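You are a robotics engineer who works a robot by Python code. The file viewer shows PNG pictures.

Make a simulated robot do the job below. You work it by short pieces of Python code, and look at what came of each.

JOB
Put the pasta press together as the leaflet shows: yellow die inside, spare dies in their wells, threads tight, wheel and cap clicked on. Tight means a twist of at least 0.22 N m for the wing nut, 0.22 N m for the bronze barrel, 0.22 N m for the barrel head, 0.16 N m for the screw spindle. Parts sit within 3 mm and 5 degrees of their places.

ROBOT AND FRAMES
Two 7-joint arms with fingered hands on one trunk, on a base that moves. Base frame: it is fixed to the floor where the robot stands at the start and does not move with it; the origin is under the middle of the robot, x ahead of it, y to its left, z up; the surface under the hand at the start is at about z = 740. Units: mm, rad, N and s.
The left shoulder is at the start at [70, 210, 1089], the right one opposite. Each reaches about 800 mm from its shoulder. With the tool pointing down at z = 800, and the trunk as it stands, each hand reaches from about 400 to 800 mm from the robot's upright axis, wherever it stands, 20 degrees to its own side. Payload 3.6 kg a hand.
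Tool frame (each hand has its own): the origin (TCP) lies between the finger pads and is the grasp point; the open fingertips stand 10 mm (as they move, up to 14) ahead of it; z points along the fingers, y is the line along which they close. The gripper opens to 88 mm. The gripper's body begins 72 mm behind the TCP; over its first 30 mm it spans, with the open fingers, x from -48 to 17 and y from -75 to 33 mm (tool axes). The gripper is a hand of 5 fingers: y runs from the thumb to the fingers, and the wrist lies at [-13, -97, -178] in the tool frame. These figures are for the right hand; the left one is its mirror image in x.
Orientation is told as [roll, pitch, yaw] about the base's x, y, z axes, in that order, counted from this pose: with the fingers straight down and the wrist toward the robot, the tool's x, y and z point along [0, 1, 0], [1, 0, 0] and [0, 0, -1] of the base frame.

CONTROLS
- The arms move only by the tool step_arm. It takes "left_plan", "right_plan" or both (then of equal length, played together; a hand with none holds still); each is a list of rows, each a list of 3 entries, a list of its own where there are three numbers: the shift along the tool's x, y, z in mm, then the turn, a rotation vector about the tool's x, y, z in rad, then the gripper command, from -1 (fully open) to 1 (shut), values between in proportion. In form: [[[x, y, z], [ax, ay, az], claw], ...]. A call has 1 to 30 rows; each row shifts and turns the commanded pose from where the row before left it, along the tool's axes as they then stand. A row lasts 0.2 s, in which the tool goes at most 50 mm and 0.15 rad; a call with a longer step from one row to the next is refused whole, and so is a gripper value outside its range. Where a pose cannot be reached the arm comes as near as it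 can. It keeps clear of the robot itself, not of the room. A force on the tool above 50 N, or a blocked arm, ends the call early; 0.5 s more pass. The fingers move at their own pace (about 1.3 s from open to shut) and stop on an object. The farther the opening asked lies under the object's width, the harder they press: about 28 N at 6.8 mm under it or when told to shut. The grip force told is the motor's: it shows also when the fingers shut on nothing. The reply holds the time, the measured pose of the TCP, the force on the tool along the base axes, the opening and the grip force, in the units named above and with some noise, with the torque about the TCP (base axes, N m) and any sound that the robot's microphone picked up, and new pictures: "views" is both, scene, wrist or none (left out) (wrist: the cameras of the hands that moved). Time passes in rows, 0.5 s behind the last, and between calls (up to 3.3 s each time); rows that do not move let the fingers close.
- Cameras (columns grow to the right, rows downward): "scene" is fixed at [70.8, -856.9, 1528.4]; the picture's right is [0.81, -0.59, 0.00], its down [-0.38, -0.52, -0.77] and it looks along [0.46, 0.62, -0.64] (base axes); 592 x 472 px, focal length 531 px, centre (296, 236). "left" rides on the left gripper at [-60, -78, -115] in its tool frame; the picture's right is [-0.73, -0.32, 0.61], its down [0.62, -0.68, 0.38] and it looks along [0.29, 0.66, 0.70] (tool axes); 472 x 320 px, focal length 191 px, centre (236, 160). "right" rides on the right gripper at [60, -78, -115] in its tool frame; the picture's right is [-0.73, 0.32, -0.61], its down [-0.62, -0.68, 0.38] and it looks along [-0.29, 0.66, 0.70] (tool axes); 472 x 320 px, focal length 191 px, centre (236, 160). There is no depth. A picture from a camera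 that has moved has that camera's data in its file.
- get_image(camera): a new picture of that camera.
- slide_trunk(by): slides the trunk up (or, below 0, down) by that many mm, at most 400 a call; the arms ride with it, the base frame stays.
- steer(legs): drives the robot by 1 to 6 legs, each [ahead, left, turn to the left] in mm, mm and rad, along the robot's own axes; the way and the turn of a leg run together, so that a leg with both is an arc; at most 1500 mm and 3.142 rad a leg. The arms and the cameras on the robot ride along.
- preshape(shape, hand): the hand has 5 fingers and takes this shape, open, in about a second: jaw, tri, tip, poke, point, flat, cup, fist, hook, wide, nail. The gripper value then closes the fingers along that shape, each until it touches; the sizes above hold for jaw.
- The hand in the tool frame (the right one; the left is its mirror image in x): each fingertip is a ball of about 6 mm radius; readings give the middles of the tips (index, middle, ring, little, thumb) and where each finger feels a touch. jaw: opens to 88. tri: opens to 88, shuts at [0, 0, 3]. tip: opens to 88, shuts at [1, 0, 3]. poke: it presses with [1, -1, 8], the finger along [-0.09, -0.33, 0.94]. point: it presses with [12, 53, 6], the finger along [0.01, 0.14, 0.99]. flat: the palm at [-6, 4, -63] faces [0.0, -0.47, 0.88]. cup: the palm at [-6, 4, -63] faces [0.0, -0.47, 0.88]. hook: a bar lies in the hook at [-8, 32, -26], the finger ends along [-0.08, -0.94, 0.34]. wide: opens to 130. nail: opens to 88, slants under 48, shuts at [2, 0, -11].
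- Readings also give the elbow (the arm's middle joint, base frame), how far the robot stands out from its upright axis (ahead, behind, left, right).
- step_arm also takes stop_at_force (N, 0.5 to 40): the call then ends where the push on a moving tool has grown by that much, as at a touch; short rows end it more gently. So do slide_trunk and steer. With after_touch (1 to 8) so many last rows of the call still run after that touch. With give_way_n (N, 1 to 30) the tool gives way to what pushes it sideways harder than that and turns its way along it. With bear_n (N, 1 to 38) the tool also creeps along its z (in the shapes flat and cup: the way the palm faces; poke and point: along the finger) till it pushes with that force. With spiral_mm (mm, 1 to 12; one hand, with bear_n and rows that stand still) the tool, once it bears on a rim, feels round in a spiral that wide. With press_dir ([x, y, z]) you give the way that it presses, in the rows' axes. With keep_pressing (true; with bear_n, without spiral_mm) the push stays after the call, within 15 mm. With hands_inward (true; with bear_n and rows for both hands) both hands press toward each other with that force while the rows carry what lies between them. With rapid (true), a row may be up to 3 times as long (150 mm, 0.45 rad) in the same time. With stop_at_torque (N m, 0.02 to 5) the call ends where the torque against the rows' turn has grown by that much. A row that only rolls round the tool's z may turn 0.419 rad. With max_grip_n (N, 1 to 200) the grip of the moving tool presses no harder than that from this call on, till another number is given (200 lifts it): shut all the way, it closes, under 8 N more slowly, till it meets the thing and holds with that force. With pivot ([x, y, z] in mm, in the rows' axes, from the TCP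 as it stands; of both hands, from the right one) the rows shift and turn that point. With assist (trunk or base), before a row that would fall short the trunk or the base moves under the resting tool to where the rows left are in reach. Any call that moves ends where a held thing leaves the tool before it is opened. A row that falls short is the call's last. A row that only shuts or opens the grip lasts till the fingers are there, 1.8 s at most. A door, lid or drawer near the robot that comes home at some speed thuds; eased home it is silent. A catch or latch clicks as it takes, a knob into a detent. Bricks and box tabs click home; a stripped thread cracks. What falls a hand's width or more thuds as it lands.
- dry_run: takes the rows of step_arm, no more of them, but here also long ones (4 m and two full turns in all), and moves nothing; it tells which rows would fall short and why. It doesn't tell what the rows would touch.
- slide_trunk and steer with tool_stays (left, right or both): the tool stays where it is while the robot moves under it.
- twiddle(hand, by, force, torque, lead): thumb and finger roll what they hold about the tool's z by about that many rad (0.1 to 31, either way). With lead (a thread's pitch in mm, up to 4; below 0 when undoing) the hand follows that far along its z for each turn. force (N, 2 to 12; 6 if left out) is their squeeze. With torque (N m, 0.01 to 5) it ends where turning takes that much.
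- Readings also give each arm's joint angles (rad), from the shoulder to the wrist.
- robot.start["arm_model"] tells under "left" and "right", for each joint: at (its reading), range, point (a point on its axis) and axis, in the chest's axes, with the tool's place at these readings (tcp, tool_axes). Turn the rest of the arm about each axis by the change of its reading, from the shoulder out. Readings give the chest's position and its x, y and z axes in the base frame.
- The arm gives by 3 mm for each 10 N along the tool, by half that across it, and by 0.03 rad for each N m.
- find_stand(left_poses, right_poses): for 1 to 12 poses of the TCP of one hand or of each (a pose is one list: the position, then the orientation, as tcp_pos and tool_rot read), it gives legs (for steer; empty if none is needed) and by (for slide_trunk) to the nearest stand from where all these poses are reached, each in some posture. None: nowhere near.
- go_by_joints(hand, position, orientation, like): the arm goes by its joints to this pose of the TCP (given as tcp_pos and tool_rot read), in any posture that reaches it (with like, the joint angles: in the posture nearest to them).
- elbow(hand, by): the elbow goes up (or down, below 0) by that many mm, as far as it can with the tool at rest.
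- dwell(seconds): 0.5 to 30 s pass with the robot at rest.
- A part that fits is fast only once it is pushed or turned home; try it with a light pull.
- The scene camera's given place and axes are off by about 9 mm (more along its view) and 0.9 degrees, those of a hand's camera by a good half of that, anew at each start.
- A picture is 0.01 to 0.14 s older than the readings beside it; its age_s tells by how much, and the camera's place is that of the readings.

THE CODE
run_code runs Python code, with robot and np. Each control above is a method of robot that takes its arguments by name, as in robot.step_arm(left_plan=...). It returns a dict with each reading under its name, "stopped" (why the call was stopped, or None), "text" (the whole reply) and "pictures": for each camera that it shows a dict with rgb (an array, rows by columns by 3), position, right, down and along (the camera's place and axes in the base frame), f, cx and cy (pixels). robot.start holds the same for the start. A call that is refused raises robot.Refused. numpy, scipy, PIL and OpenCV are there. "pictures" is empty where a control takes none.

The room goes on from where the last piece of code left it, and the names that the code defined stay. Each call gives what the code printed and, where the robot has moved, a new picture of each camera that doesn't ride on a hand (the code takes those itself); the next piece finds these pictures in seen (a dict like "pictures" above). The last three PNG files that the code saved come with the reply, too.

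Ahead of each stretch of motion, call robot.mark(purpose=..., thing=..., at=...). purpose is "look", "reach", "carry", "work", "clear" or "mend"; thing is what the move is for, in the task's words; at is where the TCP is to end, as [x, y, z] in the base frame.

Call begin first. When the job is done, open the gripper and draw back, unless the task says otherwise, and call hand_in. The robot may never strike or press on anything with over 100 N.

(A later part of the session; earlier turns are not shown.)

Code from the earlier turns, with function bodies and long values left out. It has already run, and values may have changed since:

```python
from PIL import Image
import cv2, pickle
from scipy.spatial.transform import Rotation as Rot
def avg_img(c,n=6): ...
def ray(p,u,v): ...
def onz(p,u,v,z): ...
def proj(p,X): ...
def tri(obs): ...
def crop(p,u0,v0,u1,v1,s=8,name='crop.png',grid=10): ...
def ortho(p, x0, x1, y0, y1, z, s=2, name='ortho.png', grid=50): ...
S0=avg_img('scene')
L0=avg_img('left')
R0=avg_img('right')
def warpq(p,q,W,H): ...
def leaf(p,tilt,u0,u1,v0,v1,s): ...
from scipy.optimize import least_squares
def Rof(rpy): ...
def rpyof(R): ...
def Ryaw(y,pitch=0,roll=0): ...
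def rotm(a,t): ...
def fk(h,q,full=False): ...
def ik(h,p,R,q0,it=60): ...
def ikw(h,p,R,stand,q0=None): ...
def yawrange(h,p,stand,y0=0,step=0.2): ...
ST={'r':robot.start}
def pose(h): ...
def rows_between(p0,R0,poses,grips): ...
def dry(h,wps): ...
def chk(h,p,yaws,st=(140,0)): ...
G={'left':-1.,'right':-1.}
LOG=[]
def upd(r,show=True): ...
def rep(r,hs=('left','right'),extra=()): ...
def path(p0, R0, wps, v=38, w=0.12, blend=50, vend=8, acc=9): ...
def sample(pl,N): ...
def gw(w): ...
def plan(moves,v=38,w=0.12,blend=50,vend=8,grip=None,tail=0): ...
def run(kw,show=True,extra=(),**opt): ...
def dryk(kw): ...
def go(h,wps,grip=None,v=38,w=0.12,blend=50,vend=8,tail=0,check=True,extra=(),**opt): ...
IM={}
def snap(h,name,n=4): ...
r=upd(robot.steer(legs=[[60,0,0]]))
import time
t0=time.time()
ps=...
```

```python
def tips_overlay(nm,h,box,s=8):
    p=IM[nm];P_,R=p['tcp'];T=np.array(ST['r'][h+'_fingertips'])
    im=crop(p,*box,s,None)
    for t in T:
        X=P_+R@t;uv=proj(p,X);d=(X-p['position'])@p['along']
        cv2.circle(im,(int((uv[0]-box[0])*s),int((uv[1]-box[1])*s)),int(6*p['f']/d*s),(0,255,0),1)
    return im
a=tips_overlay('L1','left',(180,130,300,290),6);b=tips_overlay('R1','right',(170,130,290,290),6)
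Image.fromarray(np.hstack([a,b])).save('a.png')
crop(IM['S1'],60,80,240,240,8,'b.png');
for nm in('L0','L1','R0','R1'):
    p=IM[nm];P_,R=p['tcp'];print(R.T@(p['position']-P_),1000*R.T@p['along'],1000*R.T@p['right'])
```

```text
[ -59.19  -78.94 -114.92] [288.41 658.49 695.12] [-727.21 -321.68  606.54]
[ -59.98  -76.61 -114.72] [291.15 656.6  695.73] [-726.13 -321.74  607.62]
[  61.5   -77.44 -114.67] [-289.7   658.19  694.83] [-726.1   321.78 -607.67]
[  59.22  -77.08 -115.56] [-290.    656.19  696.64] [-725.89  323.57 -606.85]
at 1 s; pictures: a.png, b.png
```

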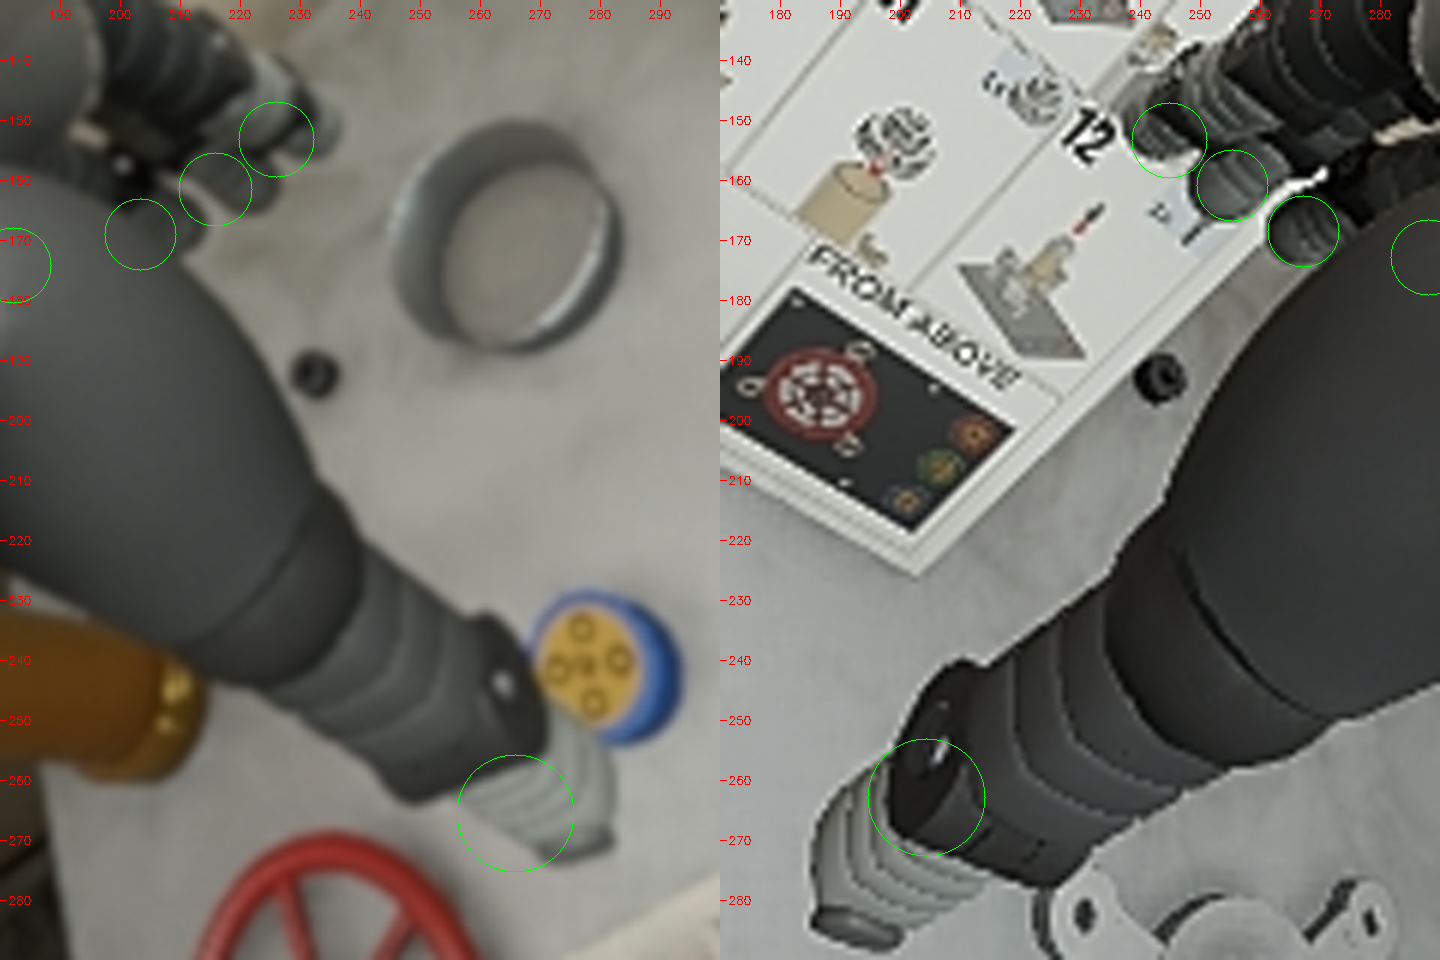

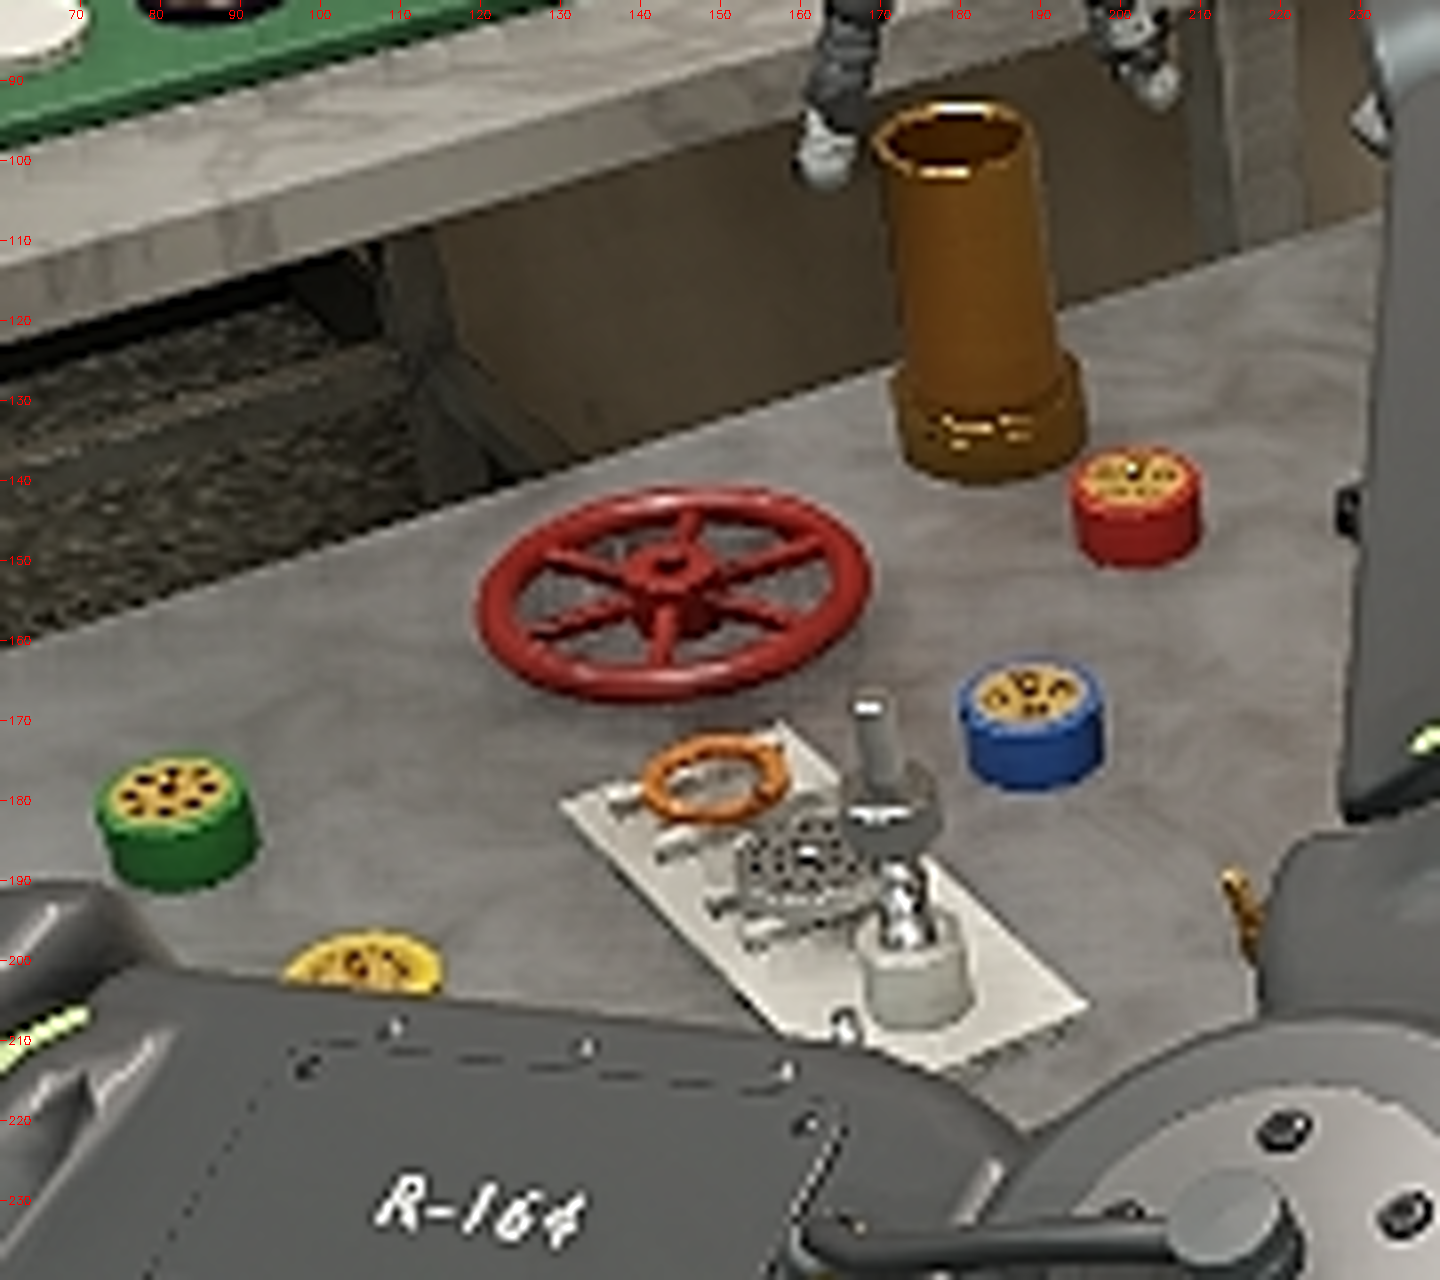

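```python
robot.mark(purpose='reach',thing='dish',at=[745,217,772])
r=upd(robot.preshape(shape='wide',hand='left')); print(r['left_fingertips'],r['left_gripper_width'])
go('left',[((735,218,860),Ryaw(-0.45))],extra=('fingertips','joint angles'))
snap('left','L2');snap('scene','S2')
crop(IM['L2'],0,0,472,320,3,'a.png',20);
```

```text
[[-5.9, 69.4, -10.4], [8.7, 67.4, -8.5], [23.1, 68.7, -11.7], [38.1, 60.5, -27.2], [0.3, -69.9, -11.6]] 125.0
rows 10 t 5.7 stopped: None
  left [733.9, 218.5, 860.0] [-0.005, 0.0, -0.451] F [-0.1, -0.3, -0.4] T [0.01, -0.01, 0.01] w 130.0 gf 0.0
   left_fingertips : [[-5.4, 70.8, -11.5], [9.2, 71.2, -11.0], [22.7, 71.5, -13.9], [37.9, 65.2, -31.3], [-0.3, -70.5, -13.3]]
   left_joint angles : [1.545, 0.71, -1.674, 1.218, 1.546, -0.803, 0.079]
   right_fingertips : [[4.9, 47.9, 2.3], [-9.0, 50.4, 2.8], [-23.0, 50.5, 0.1], [-35.5, 47.6, -16.2], [0.4, -49.8, 1.0]]
   right_joint angles : [1.847, 1.11, -1.484, 2.021, 1.314, -1.422, 0.925]
   left joints allow a turn about the tool's z of : [0.698, -1.745]
at 6 s; pictures: scene, a.png
```

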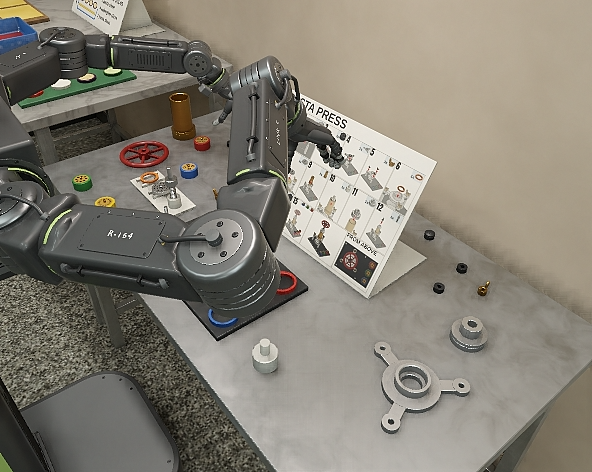

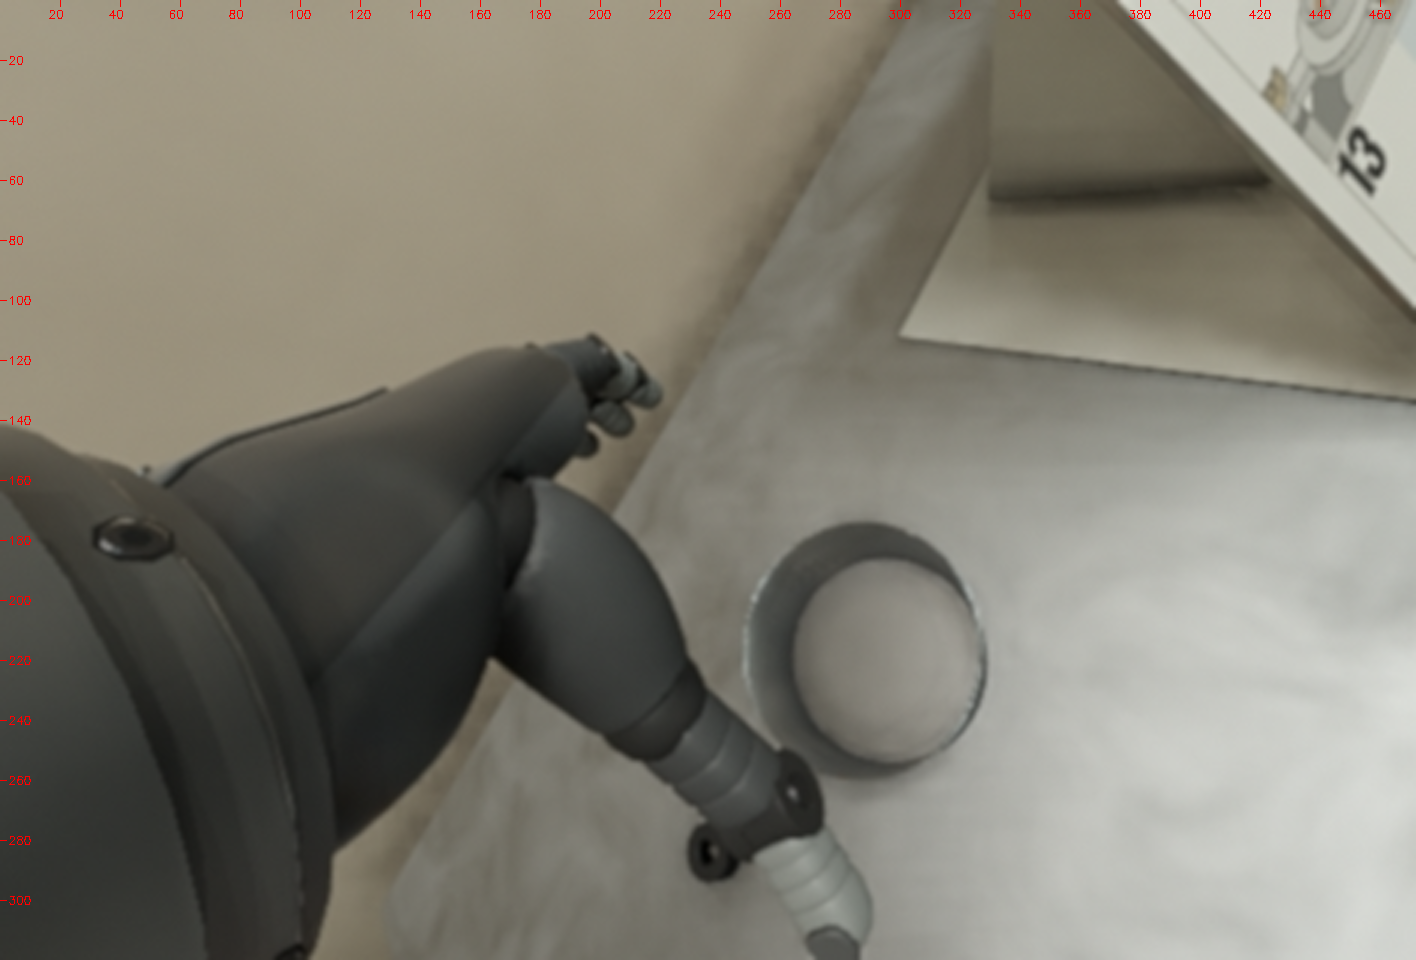

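```python
from scipy.sparse import lil_matrix
CAL={c:np.zeros(6) for c in('left','right','scene')}
DP={}
def camR(p):
    R=np.array([p['right'],p['down'],p['along']],float).T;U,_,V=np.linalg.svd(R);return U@V
def cp(nm,cal=None,dp=None):
    p=IM[nm];c=(CAL[p['cam']] if cal is None else cal)+(DP.get(nm,np.zeros(6)) if dp is None else dp)
    if 'R' not in p:p['R']=camR(p)
    R=p['R']@Rot.from_rotvec(c[:3]/1000).as_matrix()
    return dict(rgb=p['rgb'],position=p['position']+p['R']@c[3:],right=R[:,0],down=R[:,1],along=R[:,2],f=p['f'],cx=p['cx'],cy=p['cy'])
OBS={}  # name -> {img:(u,v,sigma)}
PRI={}  # name -> (z,sigma)
def add(name,s=3,sig=0.5,**kw):
    for k,(u,v) in kw.items(): OBS.setdefault(name,{})[k]=(u/s,v/s,sig)
add('lBL',L0=(1018,436),L1=(1087,499),R0=(51,232))
add('lTL',L0=(699,57),L1=(737,82),S0=(865,262))
add('lBR',R0=(641,605),R1=(609,677),S0=(1105,897))
add('foot',L0=(863,313),L1=(897,349),L2=(899,335))
add('pFL',L0=(1062,503),L1=(1144,586))
add('pFR',R0=(490,627),R1=(432,716),S0=(924,866))
add('bFL',L0=(1098,503),L1=(1190,589))
add('bFR',R0=(305,535),R1=(209,627),S0=(805,771))
add('tFR',L0=(1040,603),L1=(1120,703),S1=(588,616.5))
add('tNR',L0=(1152,733),L1=(1272,872))
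add('tNL',L0=(841,901),S1=(389.4,541.5))
add('tFL',L1=(821,871),S1=(473,511))
add('stud0',L0=(1310,290),R0=(65,325))
add('sp1',L0=(680,525),L1=(697,577),L2=(709,852))
add('sp2',R0=(748,529),R1=(732,577),S0=(1318,860))
add('dishb',L0=(775,465),L1=(803,516),L2=(889,660))
add('spid1',R0=(846,773),R1=(835,851),S0=(1383,1157))
add('whl',L0=(672,820),L1=(696,923),S1=(431,451.5))
PTS={}
def BA(verbose=True,dps=(0.7,0.4)):
    names=[n for n in OBS if len(OBS[n])>=2];ims=sorted({k for n in names for k in OBS[n]})
    hims=[k for k in ims if IM[k]['cam']!='scene']
    cams=['left','right','scene'];C={k:cp(k) for k in ims}
    X0=np.array([PTS[n] if n in PTS else tri([(C[k],u,v) for k,(u,v,s) in OBS[n].items()])[0] for n in names])
    by={k:np.array([(i,)+OBS[n][k] for i,n in enumerate(names) if k in OBS[n]]) for k in ims}
    groups=sorted({PRI[n][0] for n in names if n in PRI});gi={g:i for i,g in enumerate(groups)}
    pr=[(i,gi[PRI[n][0]],PRI[n][1]) for i,n in enumerate(names) if n in PRI]
    o1=18;o2=o1+6*len(hims);o3=o2+len(groups)
    x0=np.r_[np.concatenate([CAL[c] for c in cams]),np.concatenate([DP.get(k,np.zeros(6)) for k in hims]),[ZG.get(g,740) for g in groups],X0.ravel()]
    sg=np.r_[[7]*3,[4]*3,[7]*3,[4]*3,[12]*3,[7,7,14],np.tile([dps[0]]*3+[dps[1]]*3,len(hims))]
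    def res(x,split=False):
        X=x[o3:].reshape(-1,3);out=[x[:o2]/sg];d={}
        for k in ims:
            ci=cams.index(IM[k]['cam']);b=by[k]
            dp=x[o1+6*hims.index(k):][:6] if k in hims else np.zeros(6)
            e=(proj(cp(k,x[6*ci:6*ci+6],dp),X[b[:,0].astype(int)])-b[:,1:3]);d[k]=e
            e=e/b[:,3:];n=np.linalg.norm(e,axis=1,keepdims=True)+1e-9
            out.append((e*np.sqrt(4*np.log1p(n**2/4))/n).ravel())
        out.append(np.array([(X[i,2]-x[o2+g])/s for i,g,s in pr]))
        out.append(np.array([(x[o2+gi[g]]-ZP.get(g,(740,100))[0])/ZP.get(g,(740,100))[1] for g in groups]))
        return d if split else np.concatenate(out)
    m=len(res(x0));Sp=lil_matrix((m,len(x0)),dtype=int)
    for i in range(o2):Sp[i,i]=1
    r=o2
    for k in ims:
        ci=cams.index(IM[k]['cam'])
        for row in by[k]:
            Sp[r:r+2,6*ci:6*ci+6]=1
            if k in hims:j=o1+6*hims.index(k);Sp[r:r+2,j:j+6]=1
            j=o3+3*int(row[0]);Sp[r:r+2,j:j+3]=1;r+=2
    for i,g,s in pr:Sp[r,o3+3*i+2]=1;Sp[r,o2+g]=1;r+=1
    for g in groups:Sp[r,o2+gi[g]]=1;r+=1
    from scipy.optimize._numdiff import approx_derivative,group_columns
    import scipy.sparse as sp,scipy.sparse.linalg as spl
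    Sp=Sp.tocsr();grp=group_columns(Sp);x=x0.copy();lam=1e-4;f=res(x)
    for it in range(40):
        J=approx_derivative(res,x,method='2-point',abs_step=1e-4,f0=f,sparsity=(Sp,grp));H=(J.T@J).tocsc()
        while lam<1e4:
            dx=-spl.spsolve(H+lam*sp.identity(len(x),format='csc'),J.T@f);f2=res(x+dx)
            if f2@f2<=f@f:lam=max(lam/5,1e-7);break
            lam*=10
        else:break
        x=x+dx;dd=f@f-f2@f2;f=f2
        if dd<1e-3:break
    lu=spl.splu(H+1e-7*sp.identity(len(x),format='csc'));cov=lu.solve(np.eye(len(x))[:,:o3])[:o3]
    for i,c in enumerate(cams):CAL[c]=x[6*i:6*i+6].copy()
    for i,k in enumerate(hims):DP[k]=x[o1+6*i:o1+6*i+6].copy()
    for g in groups:ZG[g]=x[o2+gi[g]]
    for i,n in enumerate(names):PTS[n]=x[o3+3*i:o3+3*i+3].copy()
    d=res(x,True);sd=np.sqrt(np.diag(cov))
    if verbose:
        for i,c in enumerate(cams):print(c,CAL[c],'+-',sd[6*i:6*i+6])
        print({g:(round(ZG[g],1),round(sd[o2+gi[g]],1)) for g in groups},len(names),'pts')
        print({k:(len(d[k]),round(float(np.median(np.linalg.norm(d[k],axis=1))),2)) for k in ims})
    return {(names[int(b[0])],k):e for k in ims for b,e in zip(by[k],d[k])}
ZG={};ZP={'table':(740,3)}
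for n in('tFR','tNR','tNL','tFL'):PRI[n]=('tray',0.2)
for n in('pFL','pFR'):PRI[n]=('plate',0.5)
for n in('bFL','bFR'):PRI[n]=('bolt',0.3)
for n in('sp1','sp2'):PRI[n]=('sptop',0.5)
ZP['tray']=(742,3)
E=BA()
for n in PTS:print(n,PTS[n],{k:np.round(E[(n,k)],1) for k in OBS[n]})
```

```text
left [ -5.67 -12.68  -3.    -3.44   0.67  -0.69] +- [4.14 4.24 5.21 2.84 2.93 2.58]
right [-2.68  7.34  4.61  1.81  1.7   5.89] +- [5.86 5.59 4.44 3.36 2.69 2.88]
scene [ 2.19 22.5  -0.34  3.9  -1.17 12.53] +- [5.   4.27 5.26 5.25 5.85 7.53]
{'bolt': (np.float64(752.3), np.float64(3.7)), 'plate': (np.float64(744.9), np.float64(3.7)), 'sptop': (np.float64(749.1), np.float64(4.3)), 'tray': (np.float64(743.0), np.float64(2.5))} 18 pts
{'L0': (12, 0.25), 'L1': (11, 0.32), 'L2': (3, 0.32), 'R0': (7, 0.25), 'R1': (5, 0.33), 'S0': (6, 0.09), 'S1': (4, 0.15)}
lBL [629.12  68.68 743.1 ] {'L0': array([ 0.2, -0.2]), 'L1': array([-0. ,  0.5]), 'R0': array([ 0.2, -0.2])}
lTL [ 776.8    78.45 1004.3 ] {'L0': array([0. , 0.1]), 'L1': array([ 0. , -0.1]), 'S0': array([-0., -0.])}
lBR [ 656.19 -355.42  742.96] {'R0': array([0. , 0.6]), 'R1': array([-0. , -0.4]), 'S0': array([-0. , -0.1])}
foot [817.74  84.28 744.32] {'L0': array([-0.4, -0.2]), 'L1': array([ 0.1, -0.3]), 'L2': array([0.2, 0.3])}
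pFL [573.48  80.06 744.95] {'L0': array([0. , 0.3]), 'L1': array([ 0. , -0.2])}
pFR [ 576.06 -261.61  744.91] {'R0': array([-0. ,  0.3]), 'R1': array([-0.2, -0. ]), 'S0': array([ 0.3, -0.2])}
bFL [559.48  66.8  752.34] {'L0': array([-0.1, -0.1]), 'L1': array([0. , 0.1])}
bFR [ 560.28 -140.46  752.35] {'R0': array([-0.1,  0.2]), 'R1': array([ 0.2, -0.3]), 'S0': array([-0.3,  0. ])}
tFR [532.24 128.03 742.98] {'L0': array([-0.4,  0.2]), 'L1': array([ 0.2, -0.2]), 'S1': array([-0.1,  0.1])}
tNR [453.16 125.51 742.97] {'L0': array([ 0.2, -0.5]), 'L1': array([-0.2,  0.4])}
tNL [448.09 325.23 742.98] {'L0': array([-0.1,  0.2]), 'S1': array([0.4, 0.2])}
tFL [528.11 329.32 742.97] {'L1': array([ 0., -0.]), 'S1': array([-0. , -0.1])}
stud0 [550.46 -32.71 844.35] {'L0': array([-0.1, -0.1]), 'R0': array([-0.1,  0.1])}
sp1 [759.51 333.79 749.03] {'L0': array([-0.3, -0.2]), 'L1': array([ 0.1, -0.4]), 'L2': array([0.1, 0.2])}
sp2 [ 793.03 -421.48  749.11] {'R0': array([ 0.1, -0.2]), 'R1': array([-0.2,  0.1]), 'S0': array([0. , 0.1])}
dishb [731.88 221.72 759.15] {'L0': array([-0.4,  0.4]), 'L1': array([0.1, 1. ]), 'L2': array([-0. , -0.5])}
spid1 [ 635.97 -604.11  752.68] {'R0': array([-0. ,  0.3]), 'R1': array([ 0.1, -0.3]), 'S0': array([-0.1,  0. ])}
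whl [533.34 422.33 757.82] {'L0': array([-0. ,  0.2]), 'L1': array([ 0.1, -0.2]), 'S1': array([-0.1, -0.1])}
at 6 s; pictures: none, as the robot has not moved
```

```python
def handmask(cam):
    m=np.ones((320,472),np.uint8)
    poly=np.array([(0,135),(60,140),(130,110),(205,103),(245,135),(250,165),(250,200),(295,235),(305,270),(305,320),(235,320),(200,270),(165,245),(125,285),(115,320),(0,320)])
    cv2.fillPoly(m,[poly],0)
    return m if cam=='left' else m[:,::-1].copy()
def rect(nm,O,e1,e2,U,V):
    p=cp(nm);X=O+U[...,None]*e1+V[...,None]*e2
    z=(X-p['position'])@p['along'];uv=proj(p,X).astype(np.float32)-.5
    if 'g' not in IM[nm]:IM[nm]['g']=np.log(p['rgb'].astype(np.float32).mean(2)+12)
    g=cv2.remap(IM[nm]['g'],uv[...,0],uv[...,1],cv2.INTER_CUBIC)
    m=handmask(IM[nm]['cam']) if IM[nm]['cam']!='scene' else np.ones(p['rgb'].shape[:2],np.uint8)
    if 'mask' in IM[nm]:m=m*IM[nm]['mask']
    m=m.copy();m[:3]=0;m[-3:]=0;m[:,:3]=0;m[:,-3:]=0
    m=cv2.remap(m,uv[...,0],uv[...,1],cv2.INTER_NEAREST,borderValue=0)*(z>30)
    return g,m,z/p['f']
def automatch(tag,ims,O,e1,e2,ur,vr,res=1.0,half=24,step=30,srch=6,s1=2.,s2=7.,thr=0.85,sig=0.4,group=None,maxstd=None,minstd=0.004):
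    for n in [n for n in OBS if n.startswith(tag+'_')]:OBS.pop(n);PTS.pop(n,None);PRI.pop(n,None)
    U,V=np.meshgrid(np.arange(ur[0],ur[1],res),np.arange(vr[0],vr[1],res));D={}
    for k in ims:
        g,m,sc=rect(k,O,e1,e2,U,V);D[k]=(cv2.GaussianBlur(g,(0,0),s1)-cv2.GaussianBlur(g,(0,0),s2),m,sc)
    cnt={k:0 for k in ims};H=half+srch
    for i in range(H,U.shape[0]-H,step):
        for j in range(H,U.shape[1]-H,step):
            ok=[k for k in ims if D[k][1][i-H:i+H+1,j-H:j+H+1].all()]
            if maxstd: ok=[k for k in ok if np.abs(D[k][0][i-half:i+half+1,j-half:j+half+1]).max()<maxstd]
            if len(ok)<2:continue
            ok.sort(key=lambda k:D[k][2][i,j]);best=None
            for ref in ok[:3]:
                T=D[ref][0][i-half:i+half+1,j-half:j+half+1]
                if T.std()<minstd:continue
                gy,gx=np.gradient(T);ev=np.linalg.eigvalsh([[(gx*gx).sum(),(gx*gy).sum()],[(gx*gy).sum(),(gy*gy).sum()]])
                if ev[0]<0.2*ev[1]:continue
                X=O+U[i,j]*e1+V[i,j]*e2;o={ref:tuple(proj(cp(ref),X))+(sig,)}
                for k in ok:
                    if k==ref:continue
                    c=cv2.matchTemplate(D[k][0][i-H:i+H+1,j-H:j+H+1],T,cv2.TM_CCOEFF_NORMED);a,b=np.unravel_index(c.argmax(),c.shape)
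                    if c[a,b]<thr or a in(0,2*srch) or b in(0,2*srch):continue
                    g_=np.array([c[a,b+1]-c[a,b-1],c[a+1,b]-c[a-1,b]])/2;xy=(c[a+1,b+1]-c[a+1,b-1]-c[a-1,b+1]+c[a-1,b-1])/4
                    dd=-np.linalg.solve([[c[a,b+1]+c[a,b-1]-2*c[a,b],xy],[xy,c[a+1,b]+c[a-1,b]-2*c[a,b]]],g_)
                    if np.abs(dd).max()>1:continue
                    o[k]=tuple(proj(cp(k),X+res*((b-srch+dd[0])*e1+(a-srch+dd[1])*e2)))+(sig,)
                if len(o)>=2 and(best is None or len(o)>len(best)):best=o
            if best:
                n=f'{tag}_{i}_{j}';OBS[n]=best;PTS[n]=O+U[i,j]*e1+V[i,j]*e2
                if group:PRI[n]=(group,0.2)
                for k in best:cnt[k]+=1
    print(tag,cnt);return D
def leafplane():
    pts=np.array([PTS[n] for n in PTS if n.startswith('leaf_')] or [PTS[n] for n in('lBL','lTL','lBR')])
    c=pts.mean(0)
    for it in range(4):
        n=np.linalg.svd(pts-c)[2][2];d=(pts-c)@n;pts=pts[np.abs(d)<=max(2.5*np.median(np.abs(d))*1.5,0.5)];c=pts.mean(0)
    if n[2]<0:n=-n
    e1=np.cross([0,0,1],n);e1/=np.linalg.norm(e1);e2=np.cross(n,e1)
    O=PTS['lBL']-n*((PTS['lBL']-c)@n);return O,e1,e2
EX,EY=np.array([1.,0,0]),np.array([0,1.,0])
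def recal(tab=True):
    ims=[k for k in IM if not IM[k].get('skip')]
    automatch('leaf',ims,*leafplane(),(-10,435),(-10,310),1.0,22,36,7,2.0,7,0.85,0.35)
    if tab:D=automatch('tab',ims,np.array([0,0,ZG.get('table',740)]),EX,EY,(270,940),(-720,540),1.5,24,30,6,2.0,9,0.8,0.7,'table',0.06,0.002)
    E=BA();return E
E=recal();E=recal()
D=automatch('tmp',['L1','L2','S1','R0'],np.array([0,0,740.]),EX,EY,(270,940),(-720,540),1.5,24,3000,6,2.0,9)
Image.fromarray(np.hstack([np.clip(128+D[k][0]*D[k][1]*4000,0,255).astype(np.uint8) for k in D])).save('a.png')
for n in PTS:
    if '_' not in n:print(n,PTS[n])
```

```text
leaf {'S0': 60, 'L0': 27, 'R0': 56, 'L1': 24, 'R1': 48, 'S1': 54, 'L2': 0, 'S2': 54}
tab {'S0': 14, 'L0': 3, 'R0': 0, 'L1': 3, 'R1': 0, 'S1': 19, 'L2': 0, 'S2': 21}
left [-4.43 -8.08 -1.55 -6.12 -0.09 -1.02] +- [3.72 3.69 3.92 2.54 2.7  2.4 ]
right [ 2.33  8.19  1.86 -0.69  0.3   9.86] +- [4.28 4.06 3.63 2.58 2.26 2.36]
scene [ 3.42 24.07 -1.42  3.42 -1.09  9.69] +- [3.82 3.68 4.38 4.34 4.6  6.22]
{'bolt': (np.float64(751.4), np.float64(3.0)), 'plate': (np.float64(742.7), np.float64(3.0)), 'sptop': (np.float64(745.6), np.float64(3.3)), 'table': (np.float64(739.8), np.float64(2.9)), 'tray': (np.float64(744.0), np.float64(2.4))} 126 pts
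{'L0': (42, 0.08), 'L1': (38, 0.07), 'L2': (3, 0.41), 'R0': (63, 0.04), 'R1': (53, 0.05), 'S0': (80, 0.04), 'S1': (77, 0.04), 'S2': (75, 0.03)}
leaf {'S0': 60, 'L0': 27, 'R0': 53, 'L1': 24, 'R1': 48, 'S1': 54, 'L2': 0, 'S2': 54}
tab {'S0': 11, 'L0': 3, 'R0': 0, 'L1': 3, 'R1': 0, 'S1': 19, 'L2': 0, 'S2': 19}
left [-4.33 -8.07 -1.39 -6.17 -0.09 -1.03] +- [3.72 3.7  3.93 2.54 2.7  2.4 ]
right [ 2.47  7.93  1.75 -0.66  0.27  9.9 ] +- [4.29 4.06 3.64 2.58 2.26 2.36]
scene [ 3.48 24.11 -1.59  3.34 -1.08  9.89] +- [3.83 3.68 4.39 4.35 4.61 6.23]
{'bolt': (np.float64(751.4), np.float64(3.0)), 'plate': (np.float64(742.8), np.float64(3.0)), 'sptop': (np.float64(745.6), np.float64(3.3)), 'table': (np.float64(739.8), np.float64(2.9)), 'tray': (np.float64(743.9), np.float64(2.4))} 124 pts
{'L0': (42, 0.07), 'L1': (38, 0.06), 'L2': (3, 0.41), 'R0': (60, 0.05), 'R1': (53, 0.05), 'S0': (77, 0.04), 'S1': (77, 0.04), 'S2': (73, 0.03)}
tmp {'L1': 0, 'L2': 0, 'S1': 0, 'R0': 0}
lBL [630.05  68.25 743.31]
lTL [ 777.89   78.43 1005.81]
lBR [ 661.14 -353.26  739.77]
foot [819.32  83.24 744.43]
pFL [574.77  79.67 742.8 ]
pFR [ 580.14 -259.57  742.74]
bFL [560.32  66.49 751.4 ]
bFR [ 563.47 -139.05  751.4 ]
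tFR [532.84 128.19 743.93]
tNR [453.37 126.06 743.92]
tNL [449.16 325.91 743.93]
tFL [529.29 329.98 743.92]
stud0 [551.44 -33.51 845.08]
sp1 [763.68 336.34 745.58]
sp2 [ 799.4  -419.42  745.6 ]
dishb [734.07 221.92 758.4 ]
spid1 [ 642.22 -603.37  747.99]
whl [534.68 422.49 759.2 ]
at 6 s; pictures: a.png
```

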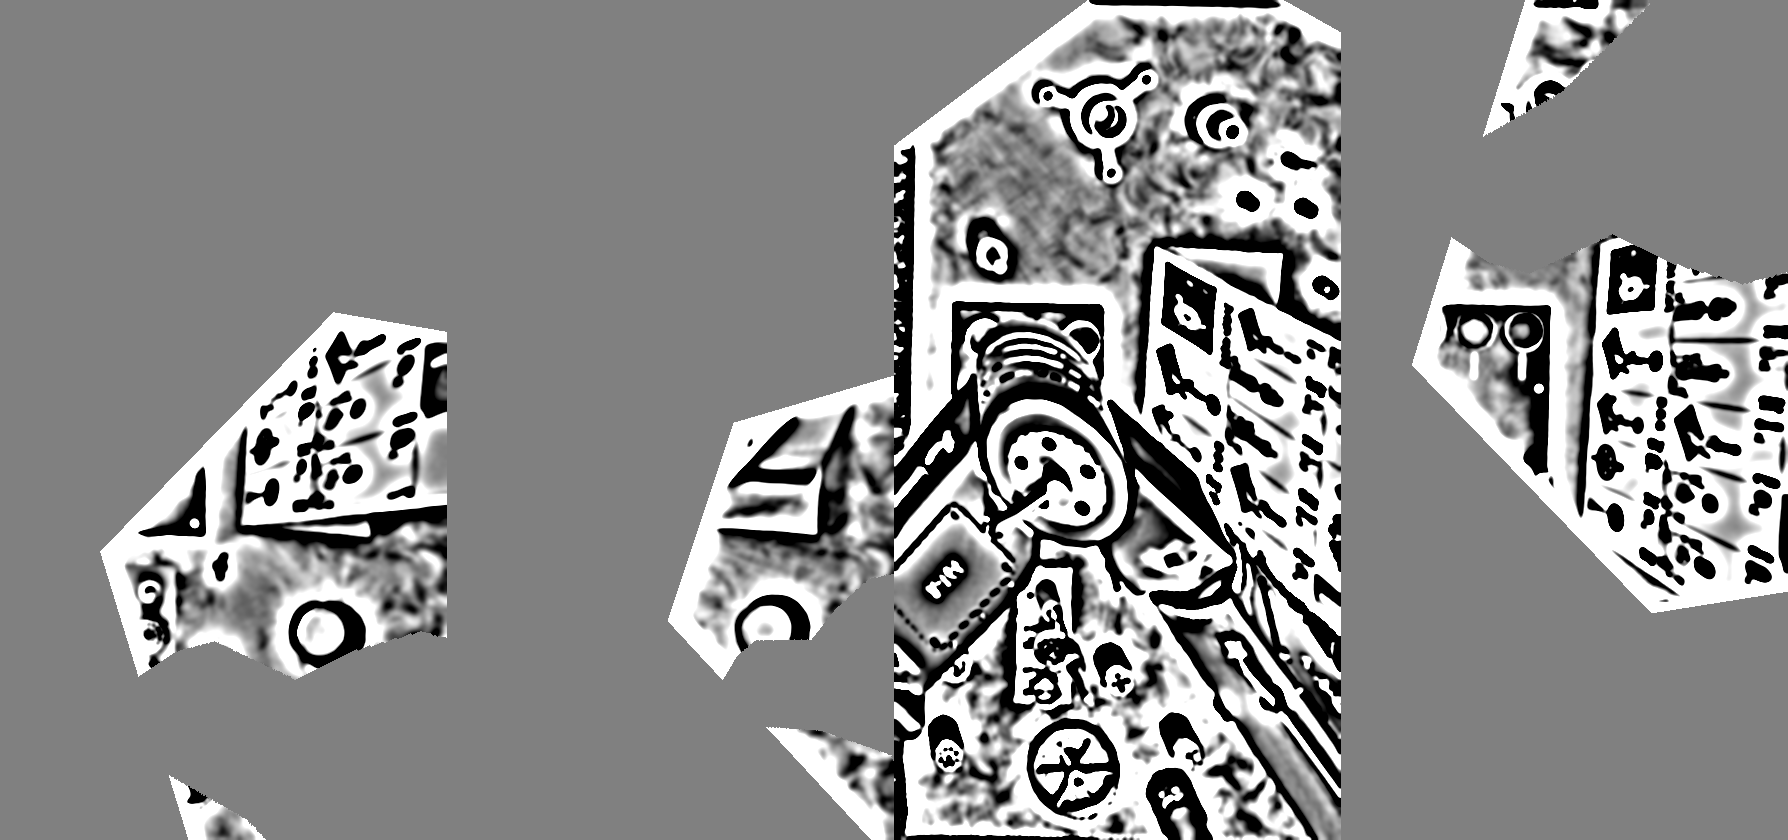

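```python
from scipy.ndimage import map_coordinates,gaussian_filter
def circ(c,r,n=72,a0=0,a1=360):
    t=np.radians(np.linspace(a0,a1,n));return np.array(c,float)+np.stack([r*np.cos(t),r*np.sin(t),0*t],1)
def show(nm,center,half=40,circles=(),pts=(),lines=(),s=None,name=None,gamma=1.0,size=800,grid=10):
    p=cp(nm);uv=proj(p,center) if len(center)==3 else np.array(center,float)
    u0=int(np.clip(uv[0]-half,0,p['rgb'].shape[1]-2*half));v0=int(np.clip(uv[1]-half,0,p['rgb'].shape[0]-2*half));s=s or size/(2*half)
    rgb=(255*(p['rgb']/255.)**gamma).astype(np.uint8)
    im=crop(rgb,u0,v0,u0+2*half,v0+2*half,s,None,grid if half<=60 else 20)
    tp=lambda X:((proj(p,X)-[u0,v0])*s).round().astype(np.int32)
    cols=[(0,255,0),(255,0,255),(0,200,255),(255,255,0),(255,80,0)]
    for i,(c,r) in enumerate(circles):
        for q in tp(circ(c,r,48)):cv2.circle(im,tuple(int(a) for a in q),1,cols[i%5],-1)
    for X in pts:cv2.drawMarker(im,tuple(int(a) for a in tp(np.array(X,float))),(255,0,0),0,12,1)
    for A,B in lines:cv2.line(im,tuple(int(a) for a in tp(np.array(A,float))),tuple(int(a) for a in tp(np.array(B,float))),(0,255,255),1)
    cv2.putText(im,nm,(im.shape[1]-70,im.shape[0]-8),0,0.6,(255,0,0),2)
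    if name:Image.fromarray(im).save(name)
    return im
def save(ims,name='a.png'):
    h=max(i.shape[0] for i in ims);Image.fromarray(np.hstack([np.pad(i,((0,h-i.shape[0]),(0,4),(0,0))) for i in ims])).save(name)
def edges(nm,c,r,arcs=((0,360),),w=2.0,pol=0,n=60,ch=None,ming=1.5):
    p=cp(nm);g=p['rgb'].astype(float);out=[]
    g=g if ch is None else (g@np.array(ch,float))[...,None]
    for a0,a1 in arcs:
        m=max(4,int(n*(a1-a0)/360));X=circ(c,r,m,a0,a1);uv=proj(p,X)
        tg=proj(p,circ(c,r,m,a0+.5,a1+.5))-uv;nr=np.stack([tg[:,1],-tg[:,0]],1);nr/=np.linalg.norm(nr,axis=1,keepdims=True)
        nr*=np.sign(((uv-proj(p,c))*nr).sum(1))[:,None]
        ts=np.arange(-w,w+.01,.1)
        for q,nn in zip(uv,nr):
            if not(2<q[0]<g.shape[1]-2 and 2<q[1]<g.shape[0]-2):continue
            f=lambda t:np.stack([map_coordinates(g[...,k],[q[1]+nn[1]*t-.5,q[0]+nn[0]*t-.5],order=1) for k in range(g.shape[2])],1)
            d=f(ts+.7)-f(ts-.7);d=np.linalg.norm(d,axis=1)/np.sqrt(g.shape[2]) if pol==0 else pol*d.mean(1)
            d=gaussian_filter(d,3,mode='nearest');i=d.argmax()
            if 0<i<len(ts)-1 and d[i]>ming:out.append(q+nn*ts[i])
    return np.array(out).reshape(-1,2)
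def circres(p,uv,c,r):
    d=np.array(p['along'])+np.outer((uv[:,0]-p['cx'])/p['f'],p['right'])+np.outer((uv[:,1]-p['cy'])/p['f'],p['down'])
    X=p['position']+d*((c[2]-p['position'][2])/d[:,2])[:,None];v=X-c;v[:,2]=0;v/=np.linalg.norm(v,axis=1,keepdims=True)
    Q=c+v*r;q=proj(p,Q);tg=proj(p,Q+0.1*np.cross([0,0,1],v))-q;tg/=np.linalg.norm(tg,axis=1,keepdims=True);e=uv-q
    return e[:,0]*tg[:,1]-e[:,1]*tg[:,0]
def fitc(spec,c,r,fz=False,fr=False,w=(3,2,1.5),pol=0,ch=None,ret=False,quiet=False):
    # spec: {img:arcs}
    x=np.r_[c,r].astype(float);free=[0,1]+([] if fz else[2])+([] if fr else[3])
    for ww in w:
        Ed={k:edges(k,x[:3],x[3],a or((0,360),),ww,pol,ch=ch) for k,a in spec.items()};C={k:cp(k) for k in spec}
        def f(y):
            xx=x.copy();xx[free]=y;return np.concatenate([circres(C[k],Ed[k],xx[:3],xx[3]) for k in spec if len(Ed[k])])
        s=least_squares(f,x[free],loss='cauchy',f_scale=0.3);x[free]=s.x
    if not quiet:print('circle',x,'n',len(s.fun),'med',np.round(np.median(np.abs(s.fun)),2))
    return (x,Ed) if ret else x
x=fitc({'L0':[(-100,100)],'L1':[(-100,100)],'L2':None},(734,222,775),45,w=(4,3,2))
save([show(k,x[:3],h_,[(x[:3],x[3]),((x[0],x[1],743),38)],size=600) for k,h_ in(('L0',30),('L1',30),('L2',55))])
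s0=PTS['stud0']
cs=[((s0[0],s0[1],z),r) for z,r in((845,4.5),(818,12.5),(748,12.5))]
save([show(k,s0-[0,0,45],32,cs) for k in('L0','R0')],'b.png')
```

```text
circle [741.88 223.29 777.41  45.9 ] n 122 med 0.46
at 6 s; pictures: a.png, b.png
```

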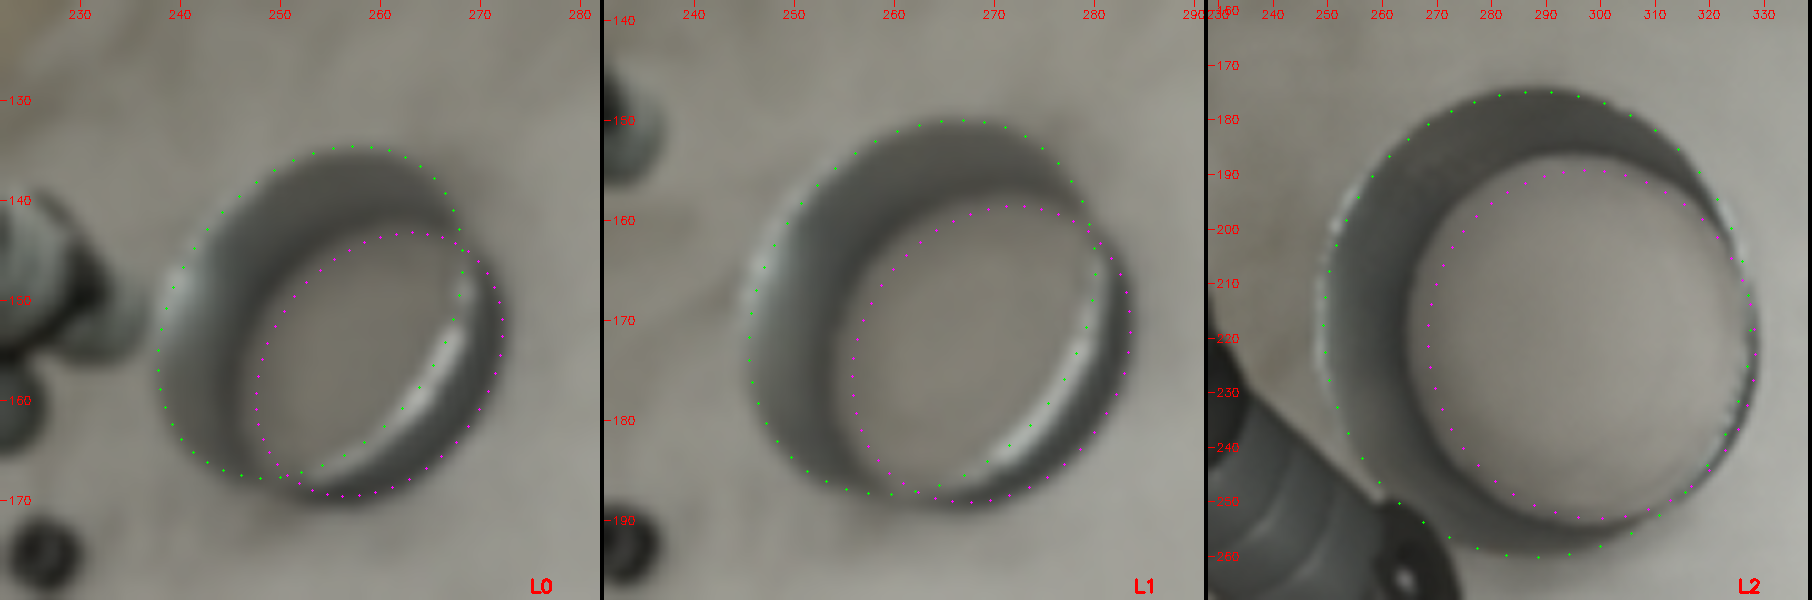

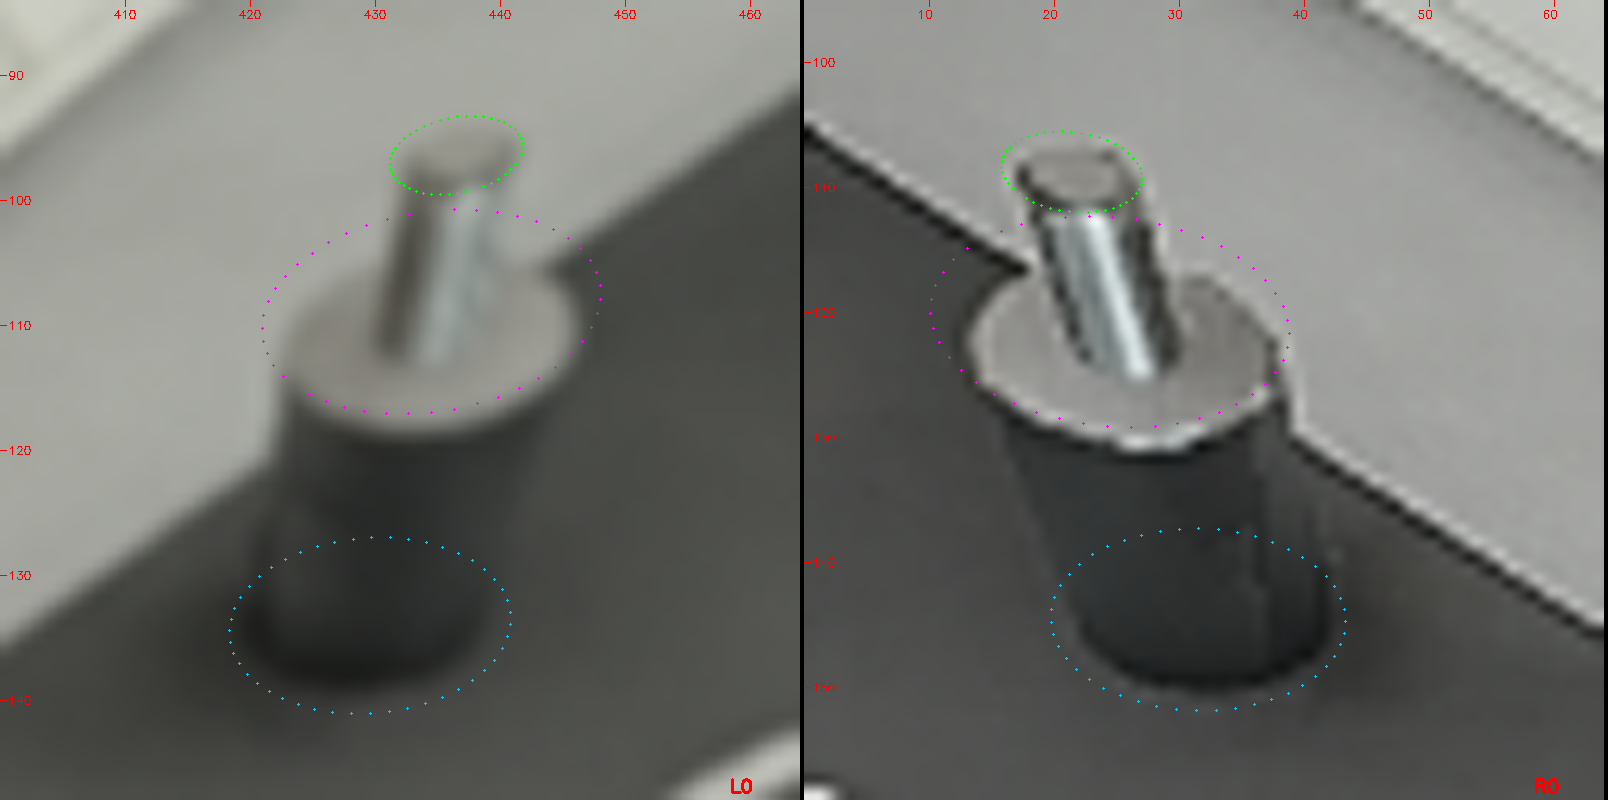

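```python
OBS.pop('dishb');PTS.pop('dishb')
def addc(name,spec,c,r,sig=0.3,**kw):
    for k,a in spec.items():
        x=fitc({k:a},c,r,fz=True,quiet=True,**kw);OBS.setdefault(name,{})[k]=tuple(proj(cp(k),x[:3]))+(sig,);print(' ',name,k,x)
    PTS[name]=np.array(c,float)
addc('dishrim',{'L0':[(-110,110)],'L1':[(-110,110)],'L2':[(-100,150)]},x[:3],x[3],0.5,fr=True)
E=BA();print(PTS['dishrim'])
R_=Ryaw(-0.45);c=np.array([PTS['dishrim'][0],PTS['dishrim'][1],764.])
robot.mark(purpose='reach',thing='dish',at=list(c))
go('left',[(c-R_@[4,0,0]+[0,0,40],R_),(c-R_@[4,0,0],R_)],grip=-0.85,v=30,vend=4)
def grip(h,g,n=1,**opt):
    return run({h+'_plan':[[[0,0,0],[0,0,0],g]]*n},**opt)
snap('left','L3')
r=grip('left',1,max_grip_n=14,extra=('fingertips',))
snap('left','L4');IM['L3']['skip']=IM['L4']['skip']=True
save([crop(IM[k],150,80,400,320,3.5,None,20) for k in('L3','L4')])
```

```text
dishrim L0 [740.09 223.63 777.41  45.9 ]
  dishrim L1 [740.74 223.11 777.41  45.9 ]
  dishrim L2 [741.96 222.7  777.41  45.9 ]
left [-2.6  -6.42 -2.37 -4.95  0.46 -1.82] +- [3.67 3.74 3.92 2.51 2.69 2.4 ]
right [ 1.71  8.77  1.14 -0.21  1.62  9.29] +- [4.3  4.04 3.64 2.58 2.26 2.35]
scene [ 2.31 24.87 -1.83  2.24 -1.55  9.66] +- [3.83 3.66 4.4  4.33 4.61 6.23]
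{'bolt': (np.float64(752.0), np.float64(3.0)), 'plate': (np.float64(743.6), np.float64(3.0)), 'sptop': (np.float64(746.7), np.float64(3.3)), 'table': (np.float64(739.8), np.float64(2.9)), 'tray': (np.float64(744.0), np.float64(2.4))} 124 pts
{'L0': (42, 0.07), 'L1': (38, 0.06), 'L2': (3, 0.17), 'R0': (60, 0.05), 'R1': (53, 0.04), 'S0': (77, 0.04), 'S1': (77, 0.04), 'S2': (73, 0.03)}
[741.89 222.33 773.87]
rows 6 t 7.3 stopped: None
  left [740.3, 221.1, 762.7] [0.004, 0.0, -0.449] F [0.2, -0.1, -0.2] T [0.01, -0.03, 0.0] w 120.3 gf 0.1
   left joints allow a turn about the tool's z of : [0.524, -1.745]
rows 1 t 9.1 stopped: None
  left [741.0, 220.8, 763.9] [0.006, 0.002, -0.449] F [-0.6, 1.4, 2.0] T [0.06, 0.15, -0.04] w 91.8 gf 13.6
   left_mean force : [0.14, -0.01, 0.39]
   left_fingertips : [[-5.1, 52.0, 0.8], [8.3, 47.8, 3.4], [23.0, 45.6, -0.2], [36.4, 43.8, -14.4], [-0.4, -52.1, 0.1]]
   left_touch : [[-5.8, 46.2, -7.2], [7.7, 44.8, 1.9], [21.2, 41.2, -3.5], None, [0.0, -48.4, -7.2]]
   right_mean force : [0.04, 0.25, 0.0]
   right_fingertips : [[4.9, 47.9, 2.3], [-9.0, 50.4, 2.8], [-23.0, 50.5, 0.1], [-35.5, 47.6, -16.2], [0.4, -49.8, 1.0]]
   left joints allow a turn about the tool's z of : [0.524, -1.745]
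at 9 s; pictures: scene, a.png
```

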